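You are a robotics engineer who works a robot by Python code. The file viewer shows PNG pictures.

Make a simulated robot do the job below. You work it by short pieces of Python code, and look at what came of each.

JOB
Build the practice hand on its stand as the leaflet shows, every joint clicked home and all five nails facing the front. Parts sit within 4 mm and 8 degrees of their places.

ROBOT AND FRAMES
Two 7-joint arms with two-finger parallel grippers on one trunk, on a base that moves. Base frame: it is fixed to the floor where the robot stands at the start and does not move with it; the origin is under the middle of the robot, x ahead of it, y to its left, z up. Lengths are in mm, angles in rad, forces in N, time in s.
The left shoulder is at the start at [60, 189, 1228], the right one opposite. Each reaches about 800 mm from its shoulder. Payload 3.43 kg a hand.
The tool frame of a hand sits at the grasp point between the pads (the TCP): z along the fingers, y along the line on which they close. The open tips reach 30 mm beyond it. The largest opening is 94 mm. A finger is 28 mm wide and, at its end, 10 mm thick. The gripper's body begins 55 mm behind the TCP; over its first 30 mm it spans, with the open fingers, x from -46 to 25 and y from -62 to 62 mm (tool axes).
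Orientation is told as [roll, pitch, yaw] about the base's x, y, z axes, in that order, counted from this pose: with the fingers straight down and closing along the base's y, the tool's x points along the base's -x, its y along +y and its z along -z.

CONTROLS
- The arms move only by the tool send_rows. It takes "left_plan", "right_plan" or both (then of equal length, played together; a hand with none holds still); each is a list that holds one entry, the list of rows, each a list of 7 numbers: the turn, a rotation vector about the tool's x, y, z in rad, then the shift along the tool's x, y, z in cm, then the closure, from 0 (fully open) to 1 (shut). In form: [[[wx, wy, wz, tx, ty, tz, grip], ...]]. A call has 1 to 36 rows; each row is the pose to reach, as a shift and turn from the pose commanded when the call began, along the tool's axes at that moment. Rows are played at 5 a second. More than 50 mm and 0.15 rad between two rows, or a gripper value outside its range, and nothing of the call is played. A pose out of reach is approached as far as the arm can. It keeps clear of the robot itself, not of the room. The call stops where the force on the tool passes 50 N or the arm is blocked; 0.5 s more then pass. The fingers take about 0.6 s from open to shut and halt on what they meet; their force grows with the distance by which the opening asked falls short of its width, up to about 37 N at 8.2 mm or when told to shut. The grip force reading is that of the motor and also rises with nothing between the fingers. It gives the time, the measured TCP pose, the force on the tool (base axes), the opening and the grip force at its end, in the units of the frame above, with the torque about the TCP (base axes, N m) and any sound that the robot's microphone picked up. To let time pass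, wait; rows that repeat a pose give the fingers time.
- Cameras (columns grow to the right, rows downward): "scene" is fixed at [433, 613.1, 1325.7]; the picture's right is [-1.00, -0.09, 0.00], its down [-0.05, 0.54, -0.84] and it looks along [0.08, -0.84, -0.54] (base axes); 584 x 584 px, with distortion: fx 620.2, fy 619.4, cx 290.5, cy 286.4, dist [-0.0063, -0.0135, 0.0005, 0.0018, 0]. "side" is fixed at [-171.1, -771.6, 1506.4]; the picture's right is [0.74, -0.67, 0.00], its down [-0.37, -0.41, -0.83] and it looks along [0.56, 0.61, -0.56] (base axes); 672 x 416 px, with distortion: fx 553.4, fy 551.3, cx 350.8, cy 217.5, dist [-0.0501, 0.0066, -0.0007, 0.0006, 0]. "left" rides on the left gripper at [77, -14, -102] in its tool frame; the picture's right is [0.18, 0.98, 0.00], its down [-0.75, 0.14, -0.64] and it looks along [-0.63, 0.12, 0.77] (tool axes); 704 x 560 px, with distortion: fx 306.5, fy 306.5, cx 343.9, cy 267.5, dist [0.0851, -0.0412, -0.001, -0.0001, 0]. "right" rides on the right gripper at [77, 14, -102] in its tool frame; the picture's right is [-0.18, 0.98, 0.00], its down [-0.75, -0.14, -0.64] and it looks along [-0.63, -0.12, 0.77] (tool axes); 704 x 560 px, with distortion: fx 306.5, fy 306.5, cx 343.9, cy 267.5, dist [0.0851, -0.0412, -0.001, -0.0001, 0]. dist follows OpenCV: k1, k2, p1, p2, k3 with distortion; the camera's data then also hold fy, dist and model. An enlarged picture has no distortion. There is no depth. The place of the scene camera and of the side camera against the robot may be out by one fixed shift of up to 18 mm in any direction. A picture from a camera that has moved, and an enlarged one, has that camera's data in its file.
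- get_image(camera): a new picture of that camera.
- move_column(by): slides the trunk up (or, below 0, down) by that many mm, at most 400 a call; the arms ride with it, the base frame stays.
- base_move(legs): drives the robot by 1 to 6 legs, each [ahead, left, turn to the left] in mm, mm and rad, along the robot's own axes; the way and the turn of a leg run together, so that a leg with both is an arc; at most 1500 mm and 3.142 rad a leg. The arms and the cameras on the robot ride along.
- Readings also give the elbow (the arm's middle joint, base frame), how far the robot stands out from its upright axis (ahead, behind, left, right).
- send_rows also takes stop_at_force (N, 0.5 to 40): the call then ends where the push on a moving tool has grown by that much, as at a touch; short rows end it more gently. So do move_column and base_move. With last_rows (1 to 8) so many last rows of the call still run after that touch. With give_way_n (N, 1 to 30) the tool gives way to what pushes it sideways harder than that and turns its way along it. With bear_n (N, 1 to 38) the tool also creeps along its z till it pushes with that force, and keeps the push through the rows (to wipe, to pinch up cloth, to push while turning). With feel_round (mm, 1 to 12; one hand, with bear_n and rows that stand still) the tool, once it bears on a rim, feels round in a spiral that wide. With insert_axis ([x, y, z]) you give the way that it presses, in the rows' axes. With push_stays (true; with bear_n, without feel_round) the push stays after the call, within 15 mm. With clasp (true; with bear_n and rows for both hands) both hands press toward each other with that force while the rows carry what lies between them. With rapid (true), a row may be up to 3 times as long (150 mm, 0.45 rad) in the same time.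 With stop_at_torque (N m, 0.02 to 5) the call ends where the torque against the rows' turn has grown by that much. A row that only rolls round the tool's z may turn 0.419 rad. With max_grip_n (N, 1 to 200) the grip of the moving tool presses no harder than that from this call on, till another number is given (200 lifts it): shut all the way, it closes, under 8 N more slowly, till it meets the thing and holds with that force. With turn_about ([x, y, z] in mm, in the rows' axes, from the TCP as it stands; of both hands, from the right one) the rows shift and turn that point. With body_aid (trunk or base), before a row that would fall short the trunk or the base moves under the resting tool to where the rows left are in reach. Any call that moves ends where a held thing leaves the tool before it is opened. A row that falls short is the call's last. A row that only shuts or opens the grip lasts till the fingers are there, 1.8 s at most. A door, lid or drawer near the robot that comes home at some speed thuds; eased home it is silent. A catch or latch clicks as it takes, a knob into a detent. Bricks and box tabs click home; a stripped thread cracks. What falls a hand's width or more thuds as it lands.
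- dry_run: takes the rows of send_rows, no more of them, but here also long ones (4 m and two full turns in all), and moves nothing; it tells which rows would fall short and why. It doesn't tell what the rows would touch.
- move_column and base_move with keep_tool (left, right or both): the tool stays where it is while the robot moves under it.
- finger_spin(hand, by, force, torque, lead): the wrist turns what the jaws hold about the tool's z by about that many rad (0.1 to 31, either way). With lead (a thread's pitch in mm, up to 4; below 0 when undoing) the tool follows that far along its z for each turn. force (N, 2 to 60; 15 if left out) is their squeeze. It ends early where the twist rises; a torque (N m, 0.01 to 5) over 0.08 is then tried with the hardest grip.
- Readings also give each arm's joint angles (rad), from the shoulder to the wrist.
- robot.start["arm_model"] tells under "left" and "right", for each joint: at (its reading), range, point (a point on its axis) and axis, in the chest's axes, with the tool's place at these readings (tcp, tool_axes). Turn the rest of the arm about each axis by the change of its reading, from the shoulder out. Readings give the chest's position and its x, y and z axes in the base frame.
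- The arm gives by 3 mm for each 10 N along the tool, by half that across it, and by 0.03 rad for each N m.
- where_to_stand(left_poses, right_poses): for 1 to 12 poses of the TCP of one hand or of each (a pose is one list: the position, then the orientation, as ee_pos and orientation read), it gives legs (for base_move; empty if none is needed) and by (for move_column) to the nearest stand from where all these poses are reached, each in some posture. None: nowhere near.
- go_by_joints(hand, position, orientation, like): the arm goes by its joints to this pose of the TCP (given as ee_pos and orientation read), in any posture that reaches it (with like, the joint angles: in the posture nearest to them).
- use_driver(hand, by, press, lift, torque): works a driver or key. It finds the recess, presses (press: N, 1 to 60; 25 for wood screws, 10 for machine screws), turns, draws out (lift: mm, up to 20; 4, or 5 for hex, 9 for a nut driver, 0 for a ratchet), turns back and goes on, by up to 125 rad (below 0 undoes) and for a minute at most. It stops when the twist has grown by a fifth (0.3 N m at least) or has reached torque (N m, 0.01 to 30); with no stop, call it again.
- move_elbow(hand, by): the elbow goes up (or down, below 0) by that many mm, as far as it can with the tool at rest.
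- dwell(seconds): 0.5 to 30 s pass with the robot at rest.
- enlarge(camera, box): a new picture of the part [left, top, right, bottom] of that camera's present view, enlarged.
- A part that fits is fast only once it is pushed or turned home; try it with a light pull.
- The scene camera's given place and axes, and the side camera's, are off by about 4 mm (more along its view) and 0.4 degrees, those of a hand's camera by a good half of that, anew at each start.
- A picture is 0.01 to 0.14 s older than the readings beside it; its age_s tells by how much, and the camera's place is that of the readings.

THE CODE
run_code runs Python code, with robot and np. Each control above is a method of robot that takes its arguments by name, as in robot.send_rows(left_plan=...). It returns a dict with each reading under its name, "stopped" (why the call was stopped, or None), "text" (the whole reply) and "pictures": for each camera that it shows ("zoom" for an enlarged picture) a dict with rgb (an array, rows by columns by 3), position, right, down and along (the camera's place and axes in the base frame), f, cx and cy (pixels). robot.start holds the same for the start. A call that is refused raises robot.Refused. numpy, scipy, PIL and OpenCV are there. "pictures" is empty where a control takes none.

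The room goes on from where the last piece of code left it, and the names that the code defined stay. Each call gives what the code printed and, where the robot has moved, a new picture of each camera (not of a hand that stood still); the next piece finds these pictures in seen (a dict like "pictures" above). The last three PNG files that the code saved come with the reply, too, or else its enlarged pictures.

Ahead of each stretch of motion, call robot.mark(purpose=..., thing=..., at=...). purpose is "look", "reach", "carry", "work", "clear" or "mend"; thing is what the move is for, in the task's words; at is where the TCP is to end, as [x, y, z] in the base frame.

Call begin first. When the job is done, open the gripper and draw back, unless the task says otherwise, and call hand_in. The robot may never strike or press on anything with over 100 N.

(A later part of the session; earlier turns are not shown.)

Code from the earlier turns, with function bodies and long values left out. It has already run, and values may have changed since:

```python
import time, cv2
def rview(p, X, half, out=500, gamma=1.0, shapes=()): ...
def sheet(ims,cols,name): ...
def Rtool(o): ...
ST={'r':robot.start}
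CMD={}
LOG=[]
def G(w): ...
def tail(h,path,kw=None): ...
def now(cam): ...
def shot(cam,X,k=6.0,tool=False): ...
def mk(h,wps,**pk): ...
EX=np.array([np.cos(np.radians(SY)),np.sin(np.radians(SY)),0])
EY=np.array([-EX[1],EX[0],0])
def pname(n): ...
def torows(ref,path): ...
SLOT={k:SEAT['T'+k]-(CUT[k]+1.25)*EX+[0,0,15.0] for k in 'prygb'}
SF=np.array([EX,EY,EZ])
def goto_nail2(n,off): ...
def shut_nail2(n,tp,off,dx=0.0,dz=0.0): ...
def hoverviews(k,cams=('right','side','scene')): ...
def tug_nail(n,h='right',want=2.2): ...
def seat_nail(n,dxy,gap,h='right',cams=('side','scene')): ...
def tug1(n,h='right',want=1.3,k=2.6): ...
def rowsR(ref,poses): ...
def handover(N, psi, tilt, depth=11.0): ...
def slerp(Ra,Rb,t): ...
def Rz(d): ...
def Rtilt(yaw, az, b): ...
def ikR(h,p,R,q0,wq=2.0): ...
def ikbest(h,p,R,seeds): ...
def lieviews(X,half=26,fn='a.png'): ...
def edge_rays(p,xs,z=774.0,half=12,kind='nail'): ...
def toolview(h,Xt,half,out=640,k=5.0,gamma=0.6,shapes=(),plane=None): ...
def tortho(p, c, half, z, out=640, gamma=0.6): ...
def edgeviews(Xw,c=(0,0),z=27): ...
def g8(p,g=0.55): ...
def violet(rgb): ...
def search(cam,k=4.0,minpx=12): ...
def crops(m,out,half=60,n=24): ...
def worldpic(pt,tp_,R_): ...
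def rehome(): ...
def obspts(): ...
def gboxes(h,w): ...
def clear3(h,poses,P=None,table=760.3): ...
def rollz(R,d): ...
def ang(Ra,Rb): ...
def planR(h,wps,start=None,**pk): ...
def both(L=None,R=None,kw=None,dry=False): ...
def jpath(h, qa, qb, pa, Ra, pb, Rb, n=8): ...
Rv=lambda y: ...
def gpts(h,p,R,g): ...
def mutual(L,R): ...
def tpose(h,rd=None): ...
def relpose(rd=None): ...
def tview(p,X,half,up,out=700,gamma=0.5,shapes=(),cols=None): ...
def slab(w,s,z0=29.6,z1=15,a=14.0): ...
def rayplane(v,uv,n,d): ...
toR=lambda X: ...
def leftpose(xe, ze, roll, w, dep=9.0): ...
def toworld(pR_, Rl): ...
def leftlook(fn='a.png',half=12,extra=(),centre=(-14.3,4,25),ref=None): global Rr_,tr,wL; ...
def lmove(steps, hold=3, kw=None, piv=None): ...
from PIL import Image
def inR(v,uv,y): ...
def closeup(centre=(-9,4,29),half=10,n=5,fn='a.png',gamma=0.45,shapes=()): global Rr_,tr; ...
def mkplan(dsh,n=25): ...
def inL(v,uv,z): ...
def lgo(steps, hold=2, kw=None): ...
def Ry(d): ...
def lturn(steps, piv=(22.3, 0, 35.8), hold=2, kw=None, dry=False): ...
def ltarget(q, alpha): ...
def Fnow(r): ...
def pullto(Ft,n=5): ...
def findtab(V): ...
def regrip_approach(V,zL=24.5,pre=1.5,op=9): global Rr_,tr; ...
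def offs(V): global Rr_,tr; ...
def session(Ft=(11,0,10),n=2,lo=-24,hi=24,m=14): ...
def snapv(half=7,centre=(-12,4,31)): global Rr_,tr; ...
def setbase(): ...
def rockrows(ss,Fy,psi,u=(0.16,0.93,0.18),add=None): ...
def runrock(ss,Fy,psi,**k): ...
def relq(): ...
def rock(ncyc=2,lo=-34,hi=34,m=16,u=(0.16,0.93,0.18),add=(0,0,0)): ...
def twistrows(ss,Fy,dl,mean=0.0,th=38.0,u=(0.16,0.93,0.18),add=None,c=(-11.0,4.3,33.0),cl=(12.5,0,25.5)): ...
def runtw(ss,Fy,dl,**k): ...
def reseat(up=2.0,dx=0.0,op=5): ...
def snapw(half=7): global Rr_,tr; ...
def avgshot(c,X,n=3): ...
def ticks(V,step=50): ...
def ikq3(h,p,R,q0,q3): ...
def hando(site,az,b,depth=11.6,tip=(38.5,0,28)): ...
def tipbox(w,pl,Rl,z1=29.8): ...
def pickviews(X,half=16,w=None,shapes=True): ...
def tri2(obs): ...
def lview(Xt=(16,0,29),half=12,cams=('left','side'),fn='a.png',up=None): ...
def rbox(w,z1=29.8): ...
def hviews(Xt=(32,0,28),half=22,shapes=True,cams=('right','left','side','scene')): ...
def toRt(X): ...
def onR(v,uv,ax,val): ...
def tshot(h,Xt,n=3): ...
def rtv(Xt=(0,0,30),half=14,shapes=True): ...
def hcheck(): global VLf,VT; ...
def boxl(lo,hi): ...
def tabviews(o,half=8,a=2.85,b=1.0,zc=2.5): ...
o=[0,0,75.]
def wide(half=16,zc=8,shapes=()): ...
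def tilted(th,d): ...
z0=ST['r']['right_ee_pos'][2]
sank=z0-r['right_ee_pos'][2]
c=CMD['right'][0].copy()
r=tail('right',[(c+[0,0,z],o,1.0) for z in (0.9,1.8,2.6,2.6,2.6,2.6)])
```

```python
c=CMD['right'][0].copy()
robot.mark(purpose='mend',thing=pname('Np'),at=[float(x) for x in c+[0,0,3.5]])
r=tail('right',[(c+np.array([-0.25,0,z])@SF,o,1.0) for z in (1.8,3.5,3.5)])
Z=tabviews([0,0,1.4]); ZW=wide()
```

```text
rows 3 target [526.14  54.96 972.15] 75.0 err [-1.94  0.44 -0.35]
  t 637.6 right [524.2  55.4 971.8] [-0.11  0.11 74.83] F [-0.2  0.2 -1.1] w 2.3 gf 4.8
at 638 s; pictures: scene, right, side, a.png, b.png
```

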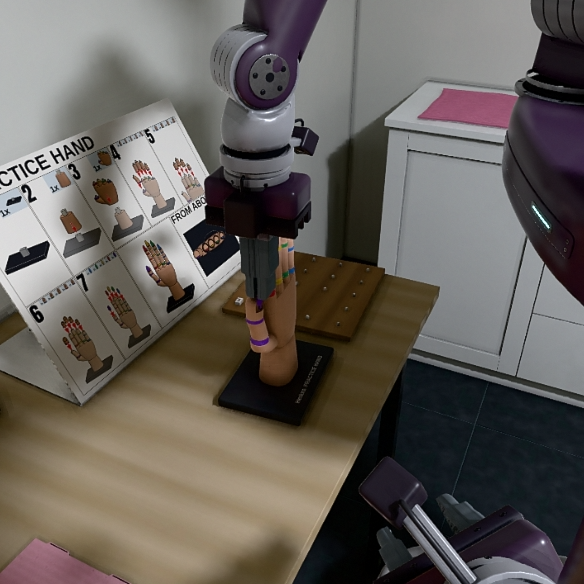

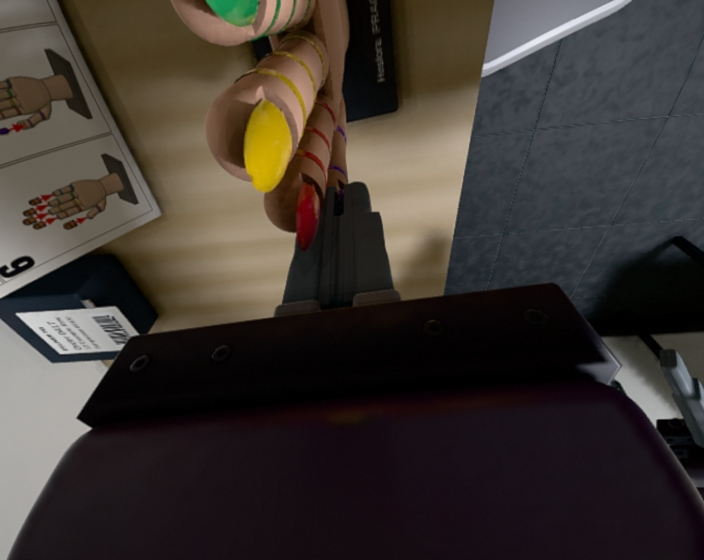

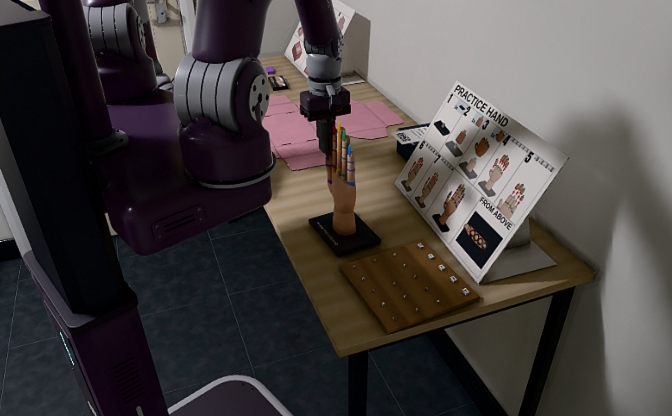

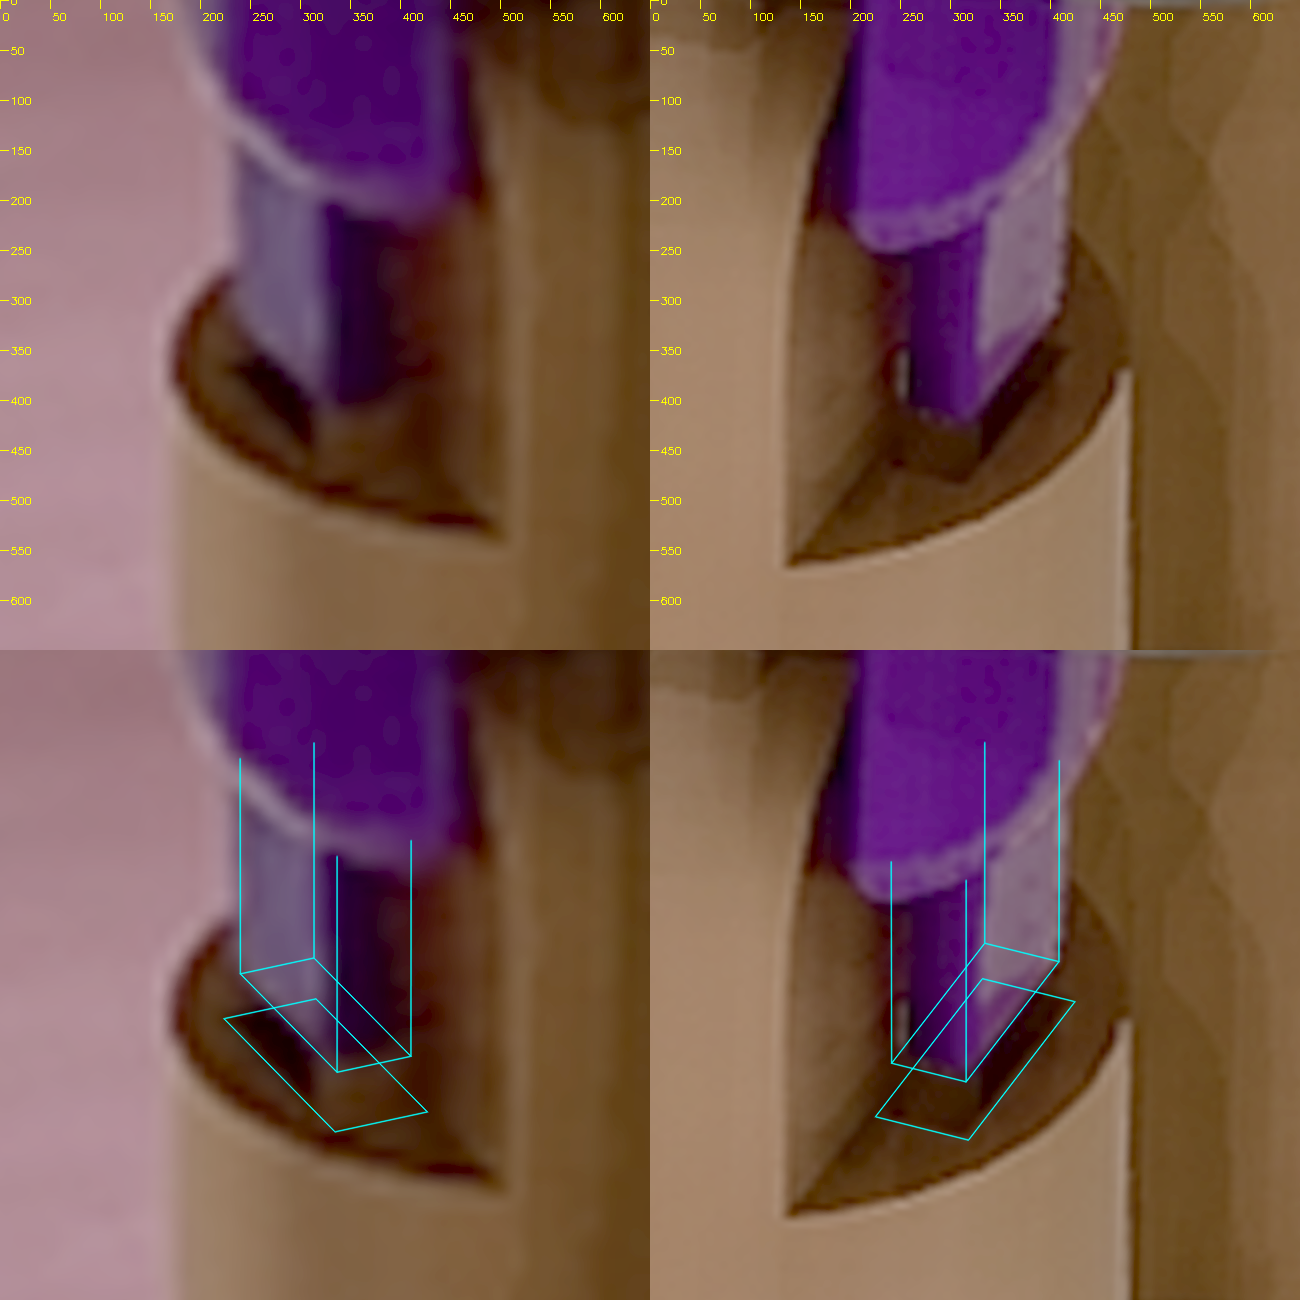

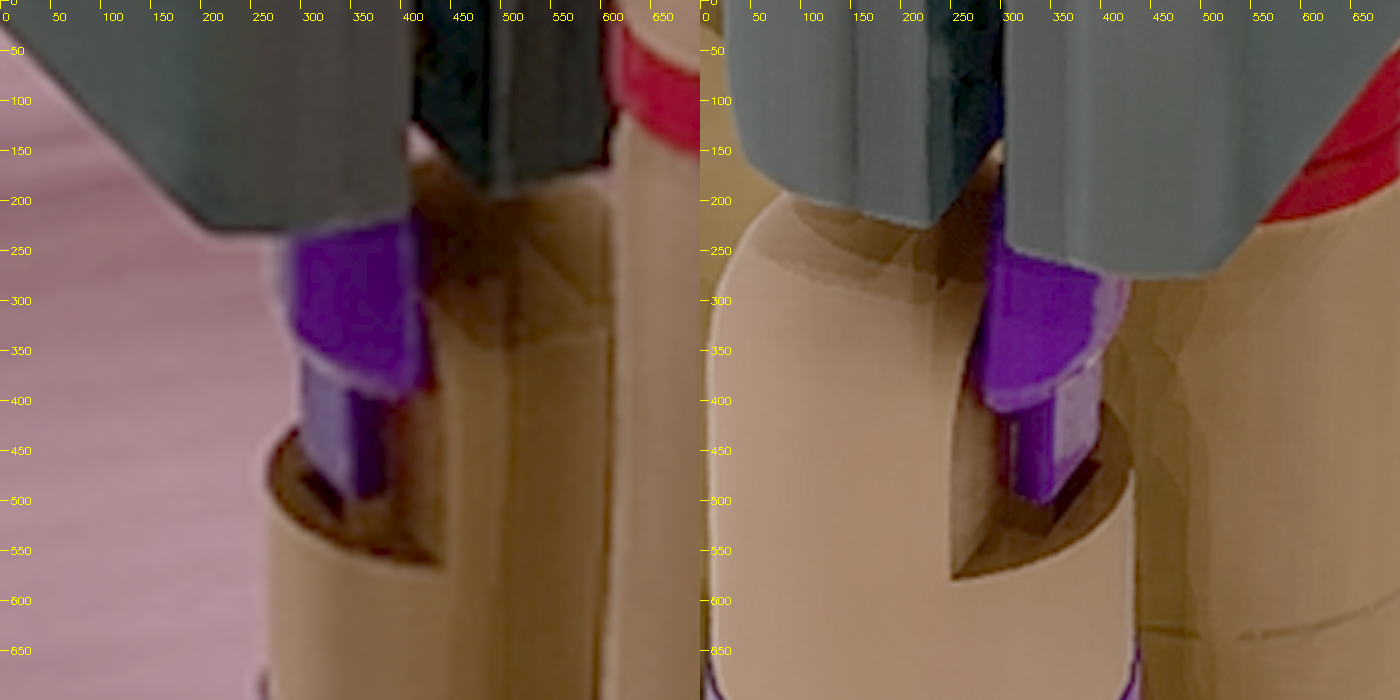

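```python
c=CMD['right'][0]+np.array([-0.2,-0.1,-1.0])@SF
robot.mark(purpose='work',thing=pname('Np'),at=[float(x) for x in c-[0,0,5.5]])
r=tail('right',[(c,o,1.0)]*2)
Z=tabviews([0,0,0.6])
```

```text
rows 2 target [525.92  54.91 971.15] 75.0 err [-2.02  0.69  0.15]
  t 638.2 right [523.9  55.6 971.3] [-0.11  0.06 74.83] F [ 0.3 -0.1  0.2] w 2.3 gf 4.2
at 638 s; pictures: scene, side, a.png
```

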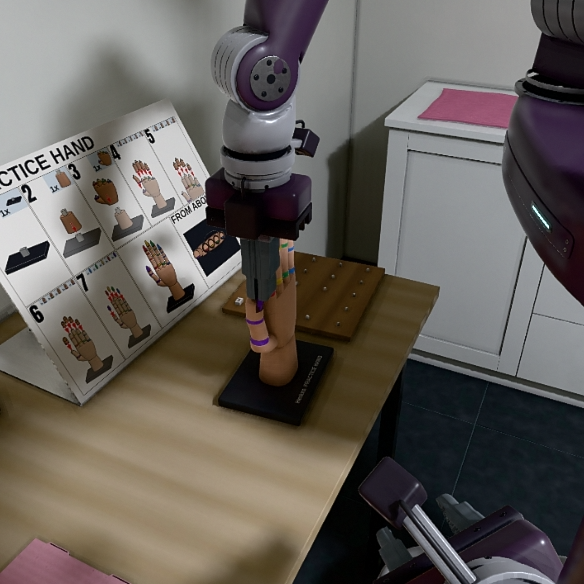

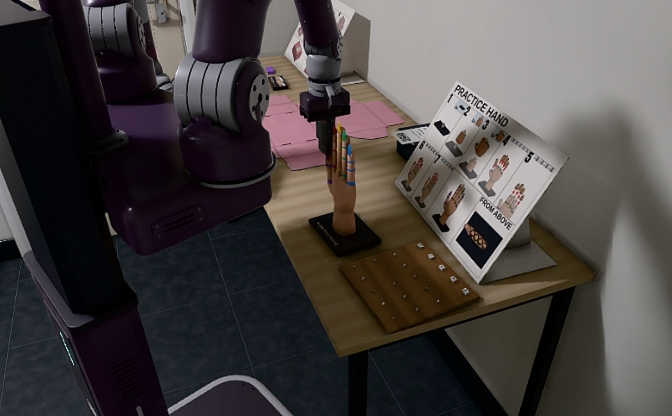

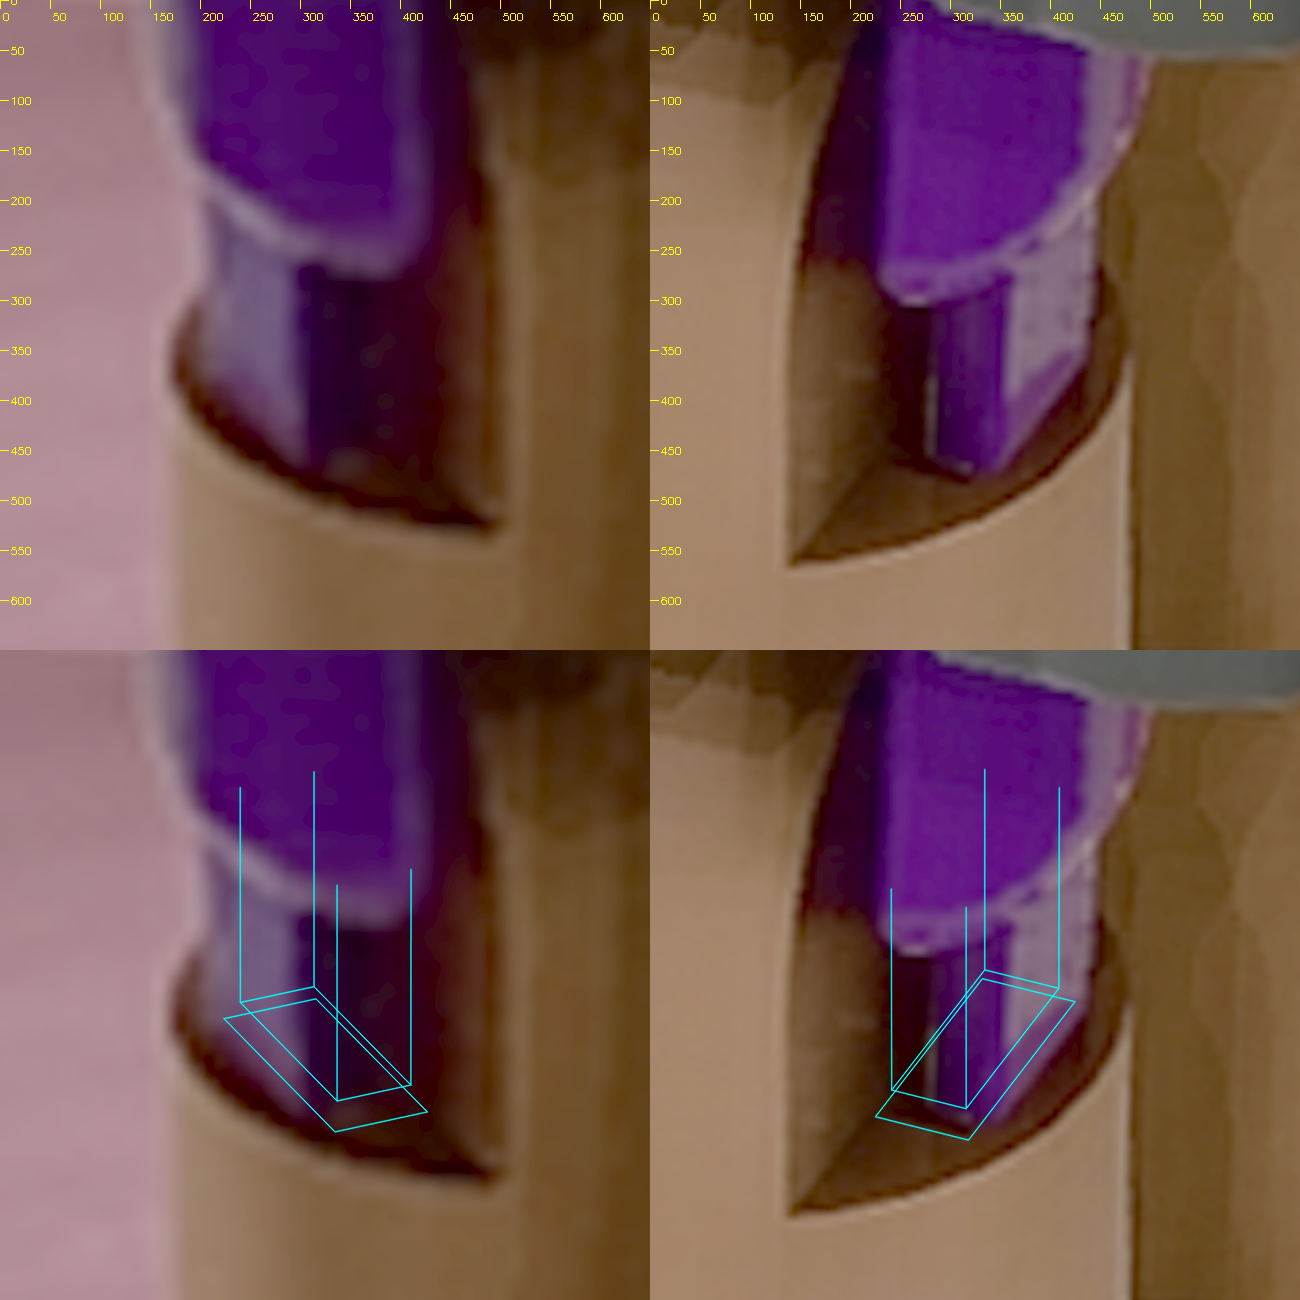

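```python
c=CMD['right'][0]+np.array([0.8,0,0.1])@SF
r=tail('right',[(c,o,1.0)]*2)
Z=tabviews([0,0,0.5])
```

```text
rows 2 target [526.7   54.71 971.25] 75.0 err [-0.8   0.99  0.35]
  t 638.8 right [525.9  55.7 971.6] [-0.11  0.11 74.83] F [ 0.2 -0.4  0.4] w 2.3 gf 4.7
at 639 s; pictures: scene, side, a.png
```

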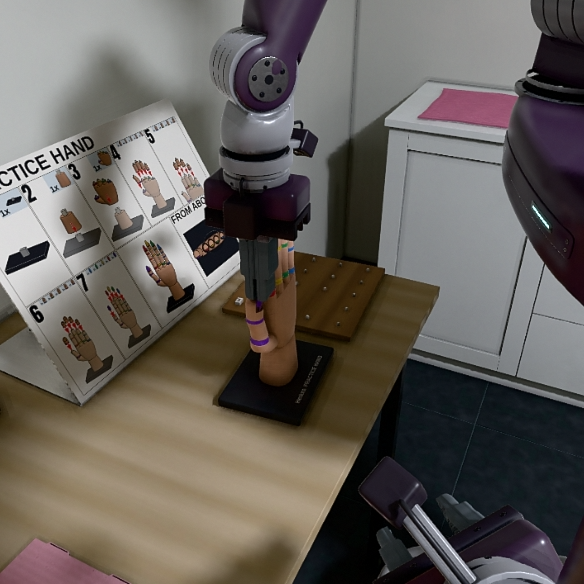

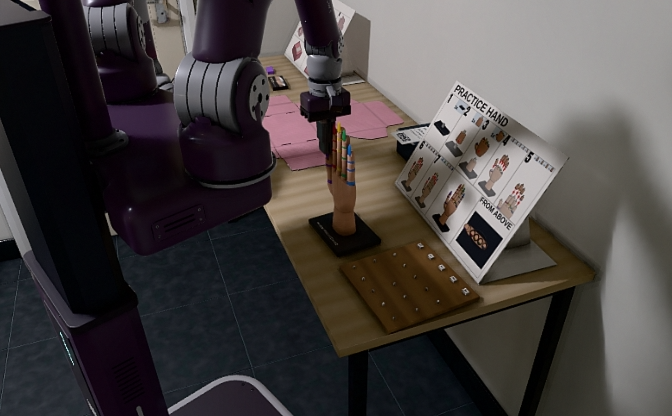

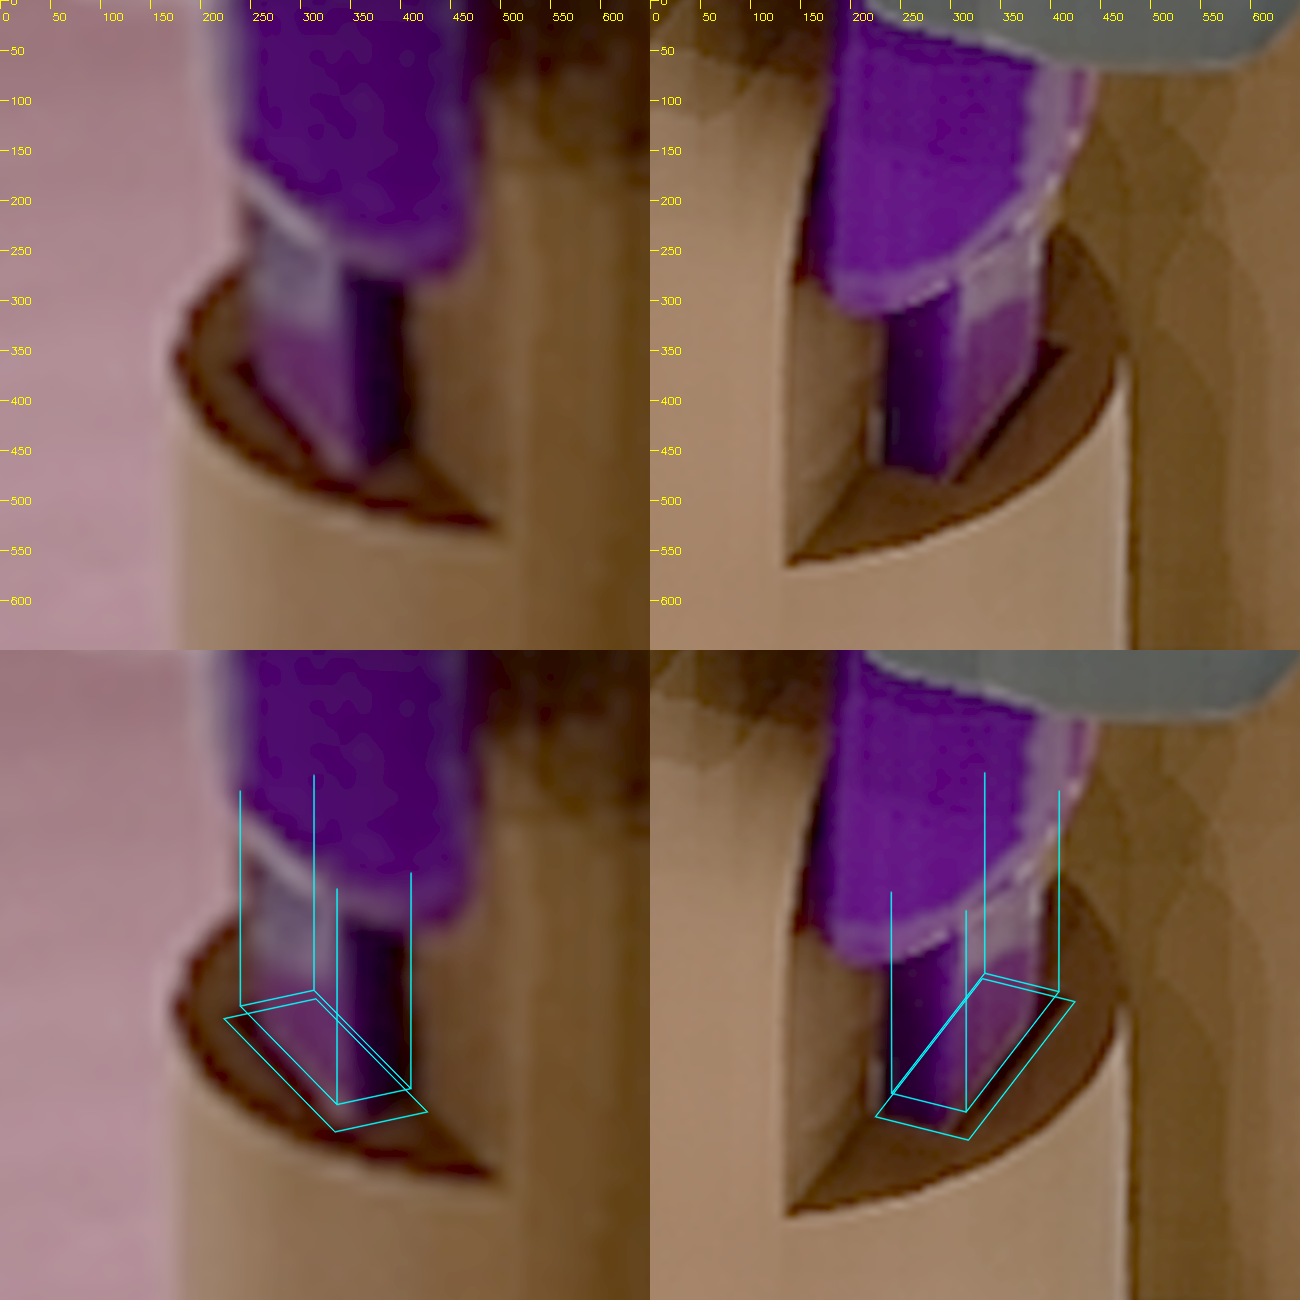

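```python
c=CMD['right'][0]+np.array([-0.3,0,0])@SF; z0=ST['r']['right_ee_pos'][2]
r=tail('right',[(c-[0,0,z],o,1.0) for z in (0.8,1.8,3.0,4.2,5.4,6.6,7.8,9.0,10.0)],dict(stop_at_force=8))
sank=z0-r['right_ee_pos'][2]; print('sank',sank)
if r['stopped']: CMD['right']=(np.r_[c[:2],c[2]-sank],CMD['right'][1])
ZW=wide()
```

```text
rows 9 target [526.41  54.78 961.25] 75.0 err [-0.81  0.92  5.25]
  t 641.2 right [525.6  55.7 966.5] [-0.11  0.23 74.77] F [ 0.3 -0.5  0.5] w 2.3 gf 4.9
  | heard: snap | stopped in row 9 (right hand): the force on the tool changed by as much as was asked; the commanded pose now l
sank 5.100000000000023
at 641 s; pictures: scene, right, side, b.png
```

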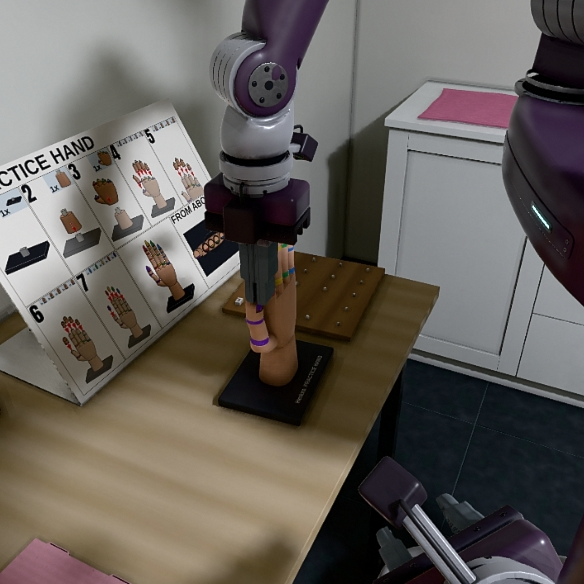

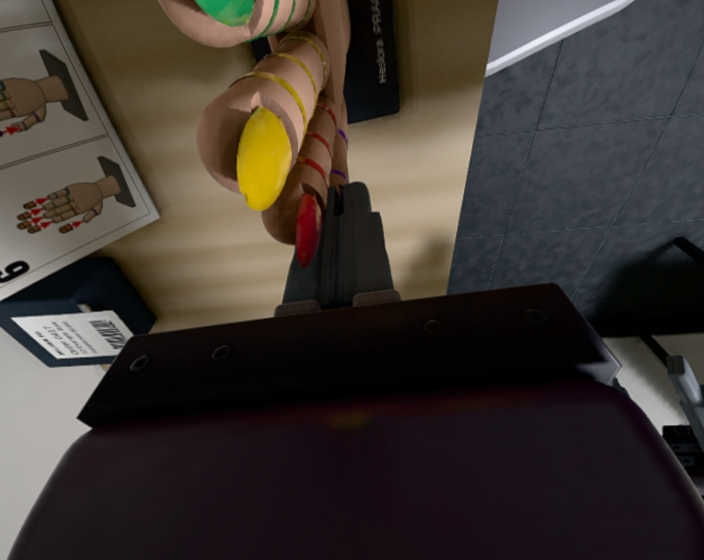

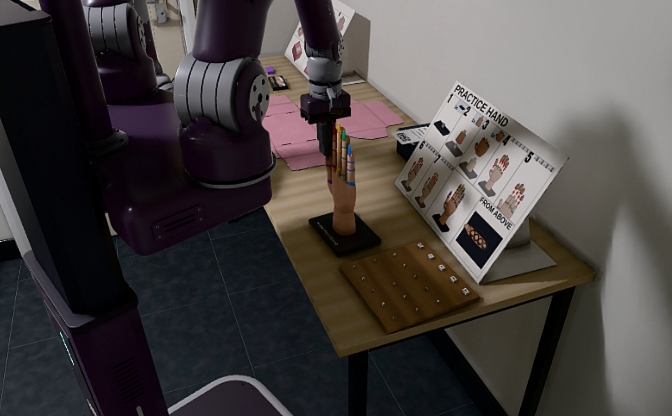

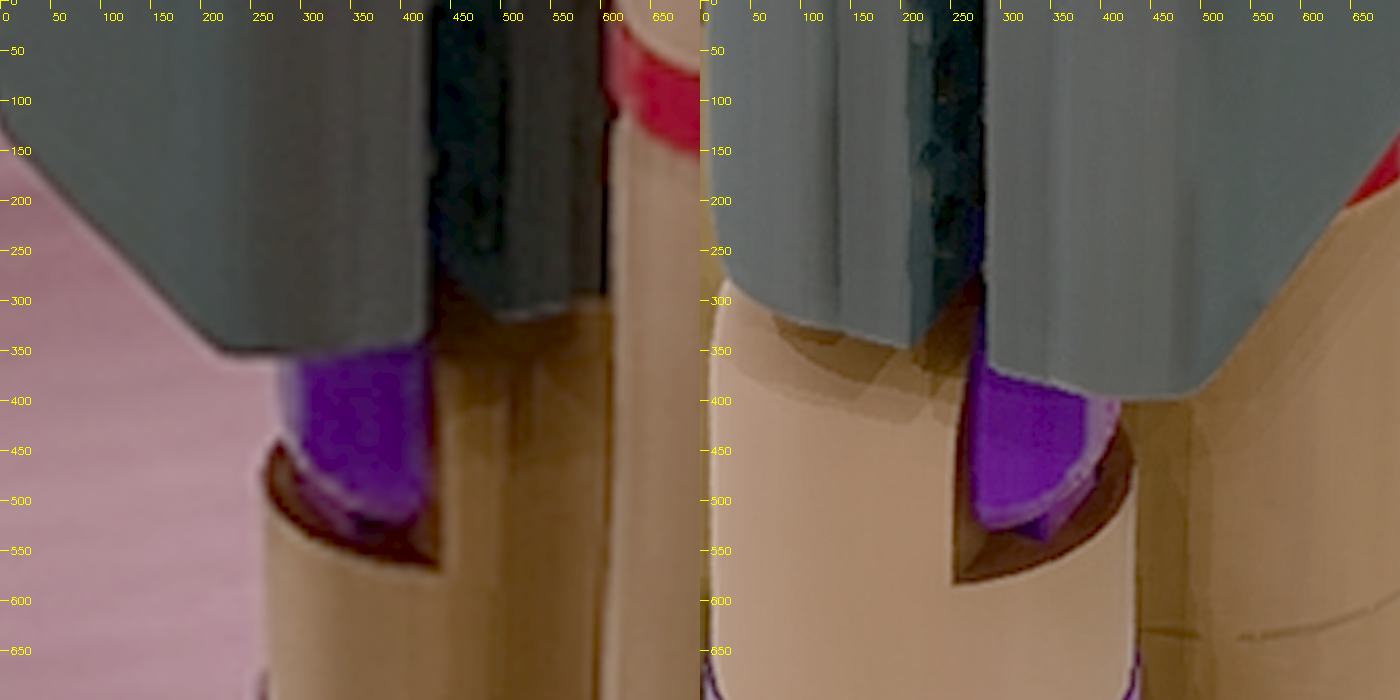

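```python
c=CMD['right'][0].copy(); END=np.r_[(SLOT['p']-115*EX)[:2],1050.]
robot.mark(purpose='clear',thing=pname('Np'),at=[float(x) for x in END])
up=mk('right',[(c+[0,0,22],75.,G(16),70),(np.r_[(SLOT['p']-20*EX+6*EY)[:2],1025.],75.,G(50)),(END,75.,G(80))],v=150.,blend=[6,20])
up=[(p_,o_,min(g_,G(14))) for p_,o_,g_ in up]
path=[(c,o,G(14))]+up
print(clear3('right',[(p_,Rtool(np.radians(o_)),g_) for p_,o_,g_ in path[3:]]))
t_=robot.dry_run(right_plan=[torows(CMD['right'],path)])['text']; print(len(path),t_)
if 'every row' in t_:
    r=tail('right',path[:1],dict(max_grip_n=200))
    if 'pop' not in r['text']: r=tail('right',path[1:])
    ZW=wide(18,13)
```

```text
{'tip': (14.3, 0, ''), 'fing': (13.7, 0, ''), 'body': (36.2, 0, ''), 'box': (66.5, 0, ''), 'wrist': (73.2, 0, ''), 'cam': (38.1, 0, '')}
10 every row is in reach
rows 1 target [526.41  54.78 966.15] 75.0 err [-1.81  1.22  0.25]
  t 641.9 right [524.6  56.  966.4] [ 0.11 -0.34 74.83] F [-0.1  0.3  2.8] w 14.1 gf 0.0
rows 9 target [ 415.89   86.06 1050.  ] 75.0 err [-0.89  1.64 -0.6 ]
  t 644.2 right [ 415.    87.7 1049.4] [-0.06  0.11 75.11] F [-0.3  0.2  0.2] w 82.6 gf 0.0
at 644 s; pictures: scene, right, side, b.png
```

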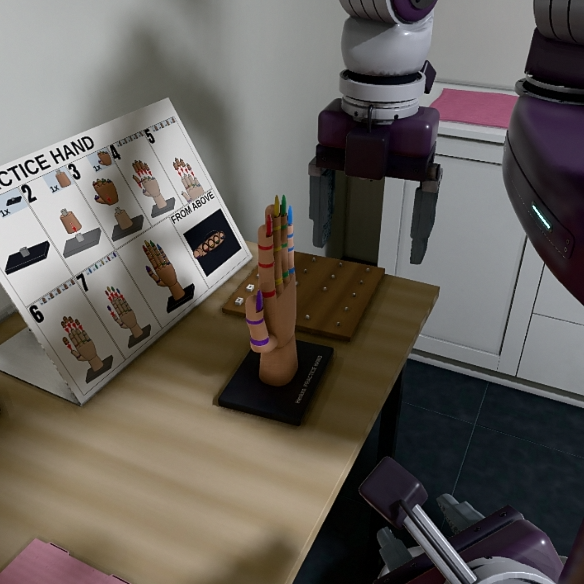

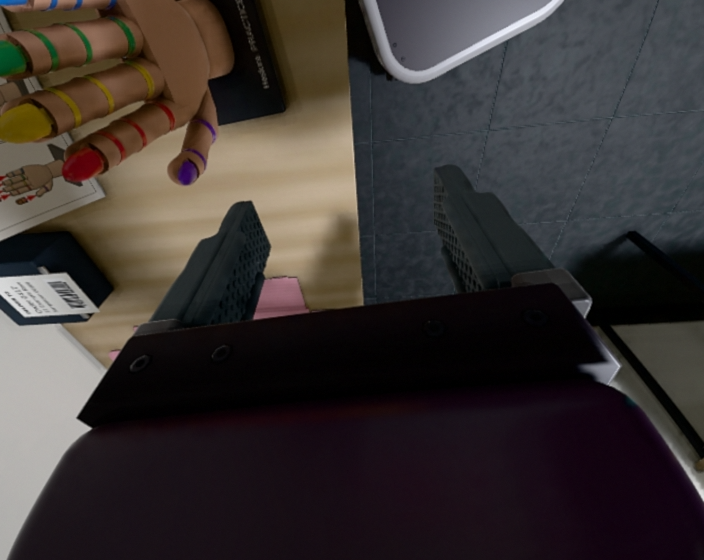

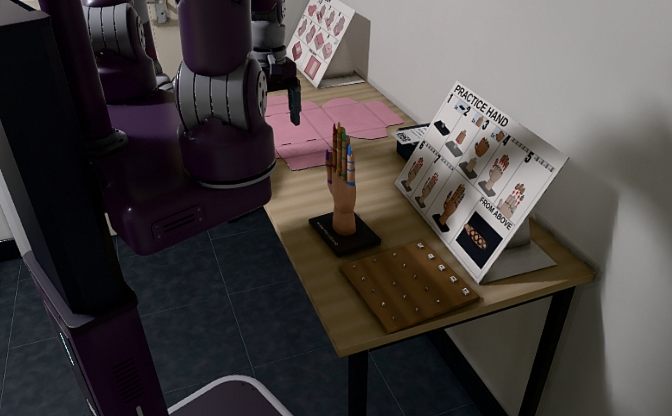

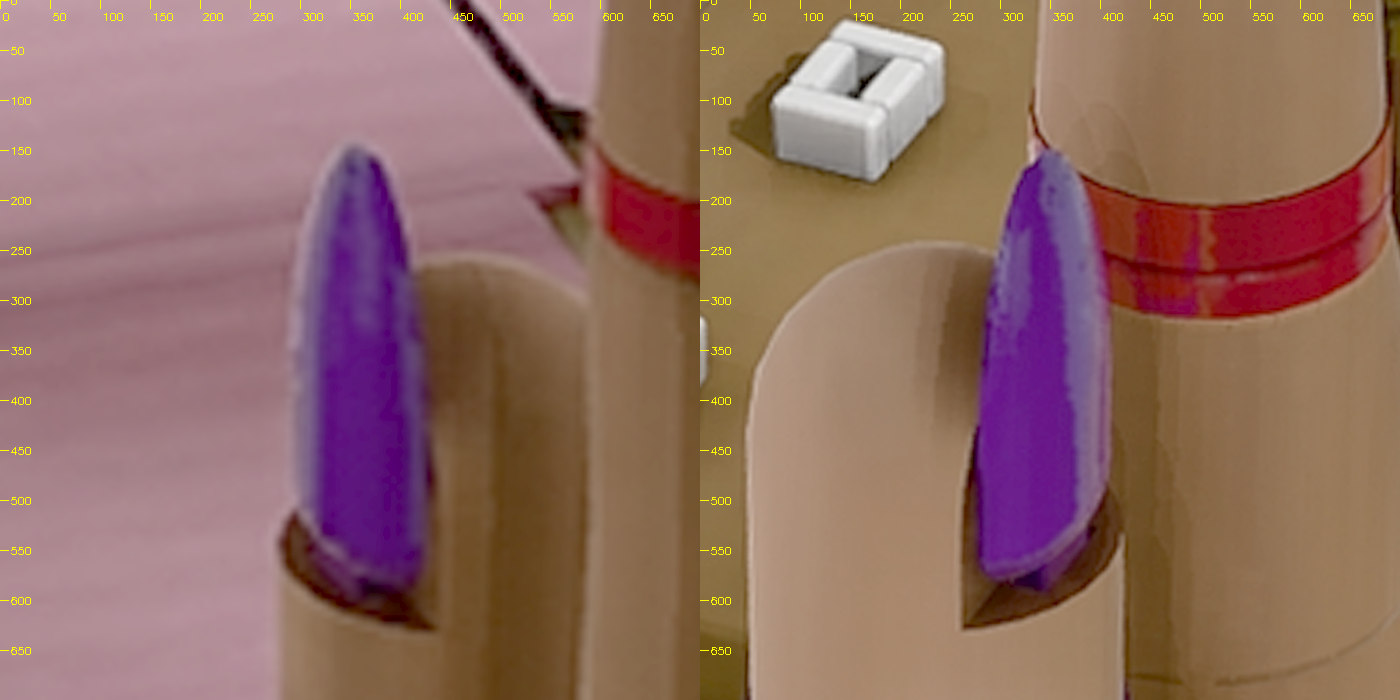

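```python
X=np.array([518,0,905.])
V=[rview(shot(c_,X,k=2.0),X,140,740,gamma=0.6) for c_ in('side','scene')]; sheet(V,2,'a.png')
Pr=now('right'); pr_=robot.enlarge(camera='right',box=[0,0,280,223])['pictures']['zoom']['rgb']
pl_=robot.enlarge(camera='scene',box=[120,180,260,320])['pictures']['zoom']['rgb']
g_=lambda a:(((a/255.)**0.6)*255).astype(np.uint8)
Image.fromarray(np.hstack([cv2.resize(g_(pr_),(850,677)),cv2.resize(g_(pl_),(640,677))])).save('b.png')
s0=robot.start['pictures']; 
Image.fromarray(np.hstack([s0['side']['rgb'],now('side')['rgb']])).save('c.png')
print([(l['time'],x_) for l in LOG for x_ in l['text'].split('\n') if x_.startswith('heard')])
```

```text
[(11.3, 'heard: snap'), (21.4, 'heard: snap'), (38.8, 'heard: snap'), (52.6, 'heard: snap'), (65.8, 'heard: snap'), (78.3, 'heard: snap'), (89.0, 'heard: snap'), (100.1, 'heard: snap'), (113.7, 'heard: snap'), (127.2, 'heard: snap'), (137.4, 'heard: snap'), (153.2, 'heard: snap'), (170.2, 'heard: snap'), (183.6, 'heard: snap'), (197.3, 'heard: snap'), (211.0, 'heard: snap'), (233.6, 'heard: snap'), (249.3, 'heard: snap'), (264.1, 'heard: snap'), (266.1, 'heard: pop'), (268.8, 'heard: snap'), (284.3, 'heard: snap'), (574.4, 'heard: thud'), (602.9, 'heard: snap'), (605.5, 'heard: pop'), (607.3, 'heard: snap'), (612.2, 'heard: pop'), (614.4, 'heard: snap'), (618.6, 'heard: pop'), (626.8, 'heard: snap'), (631.4, 'heard: pop'), (633.4, 'heard: snap'), (636.9, 'heard: pop'), (641.2, 'heard: snap')]
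at 644 s; pictures: a.png, b.png, c.png
```

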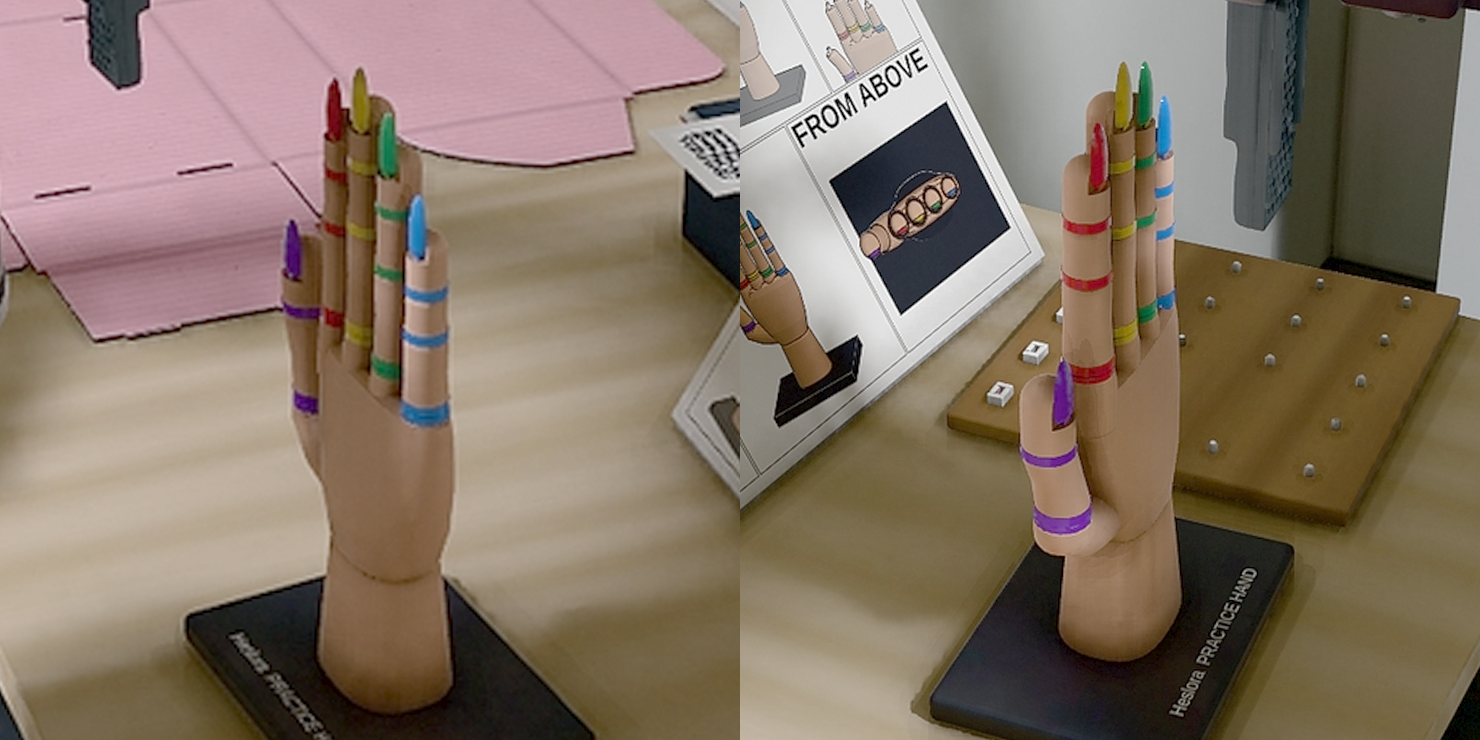

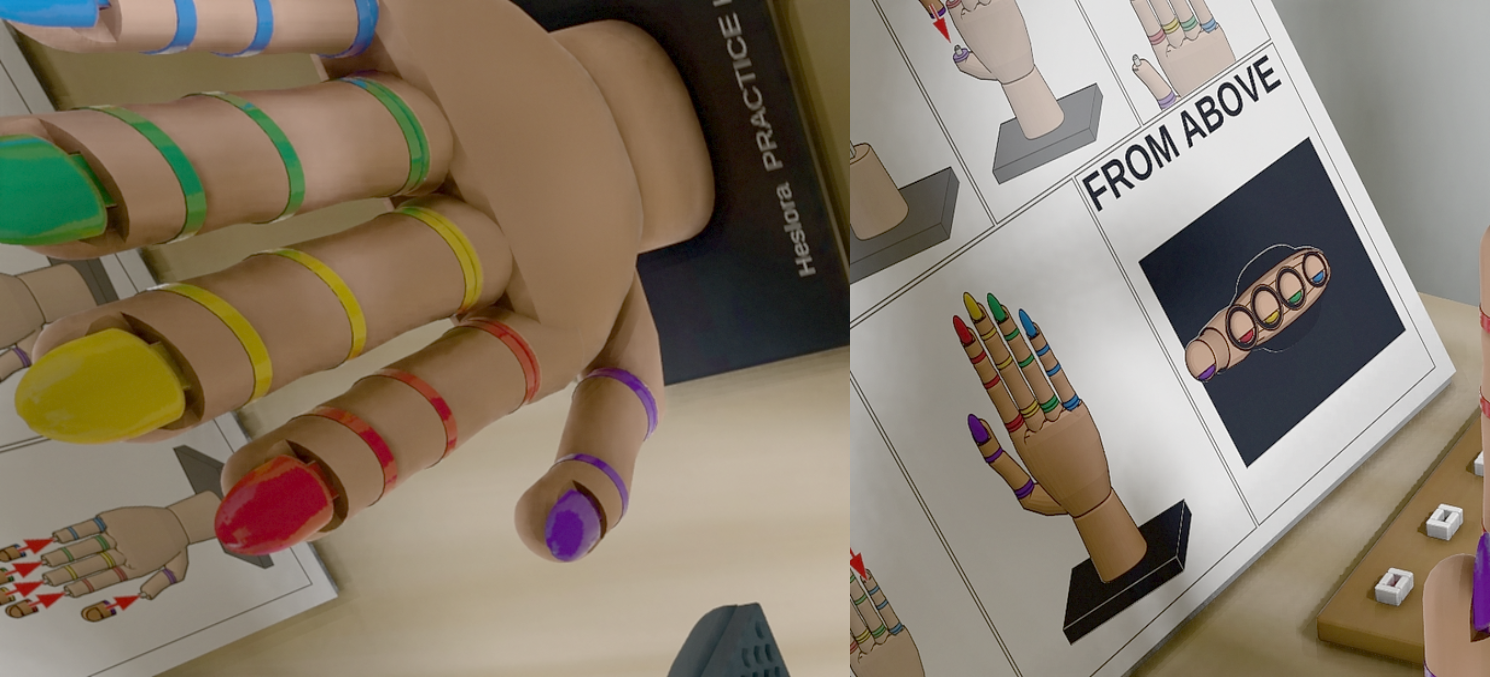

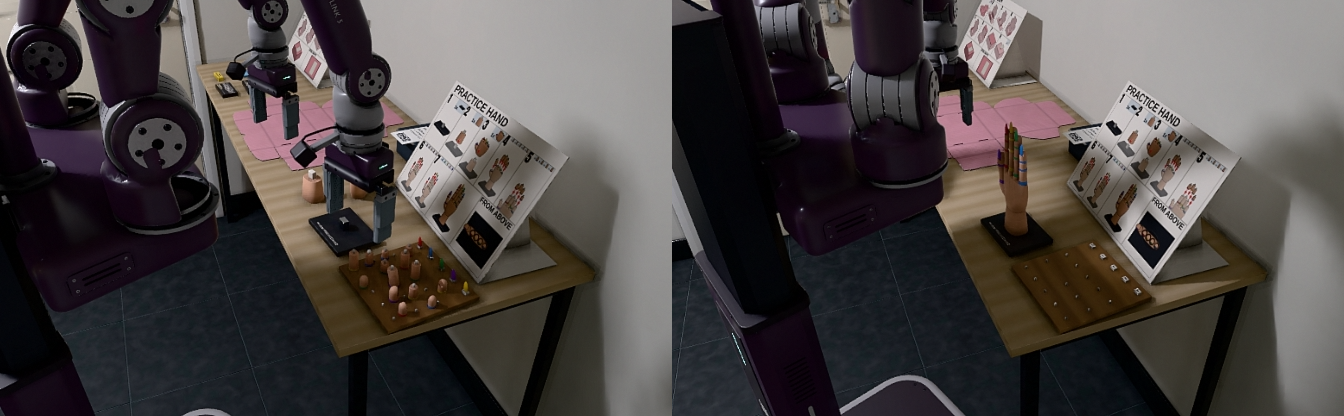

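Request:
hand_in()

```text
Handed in.
```

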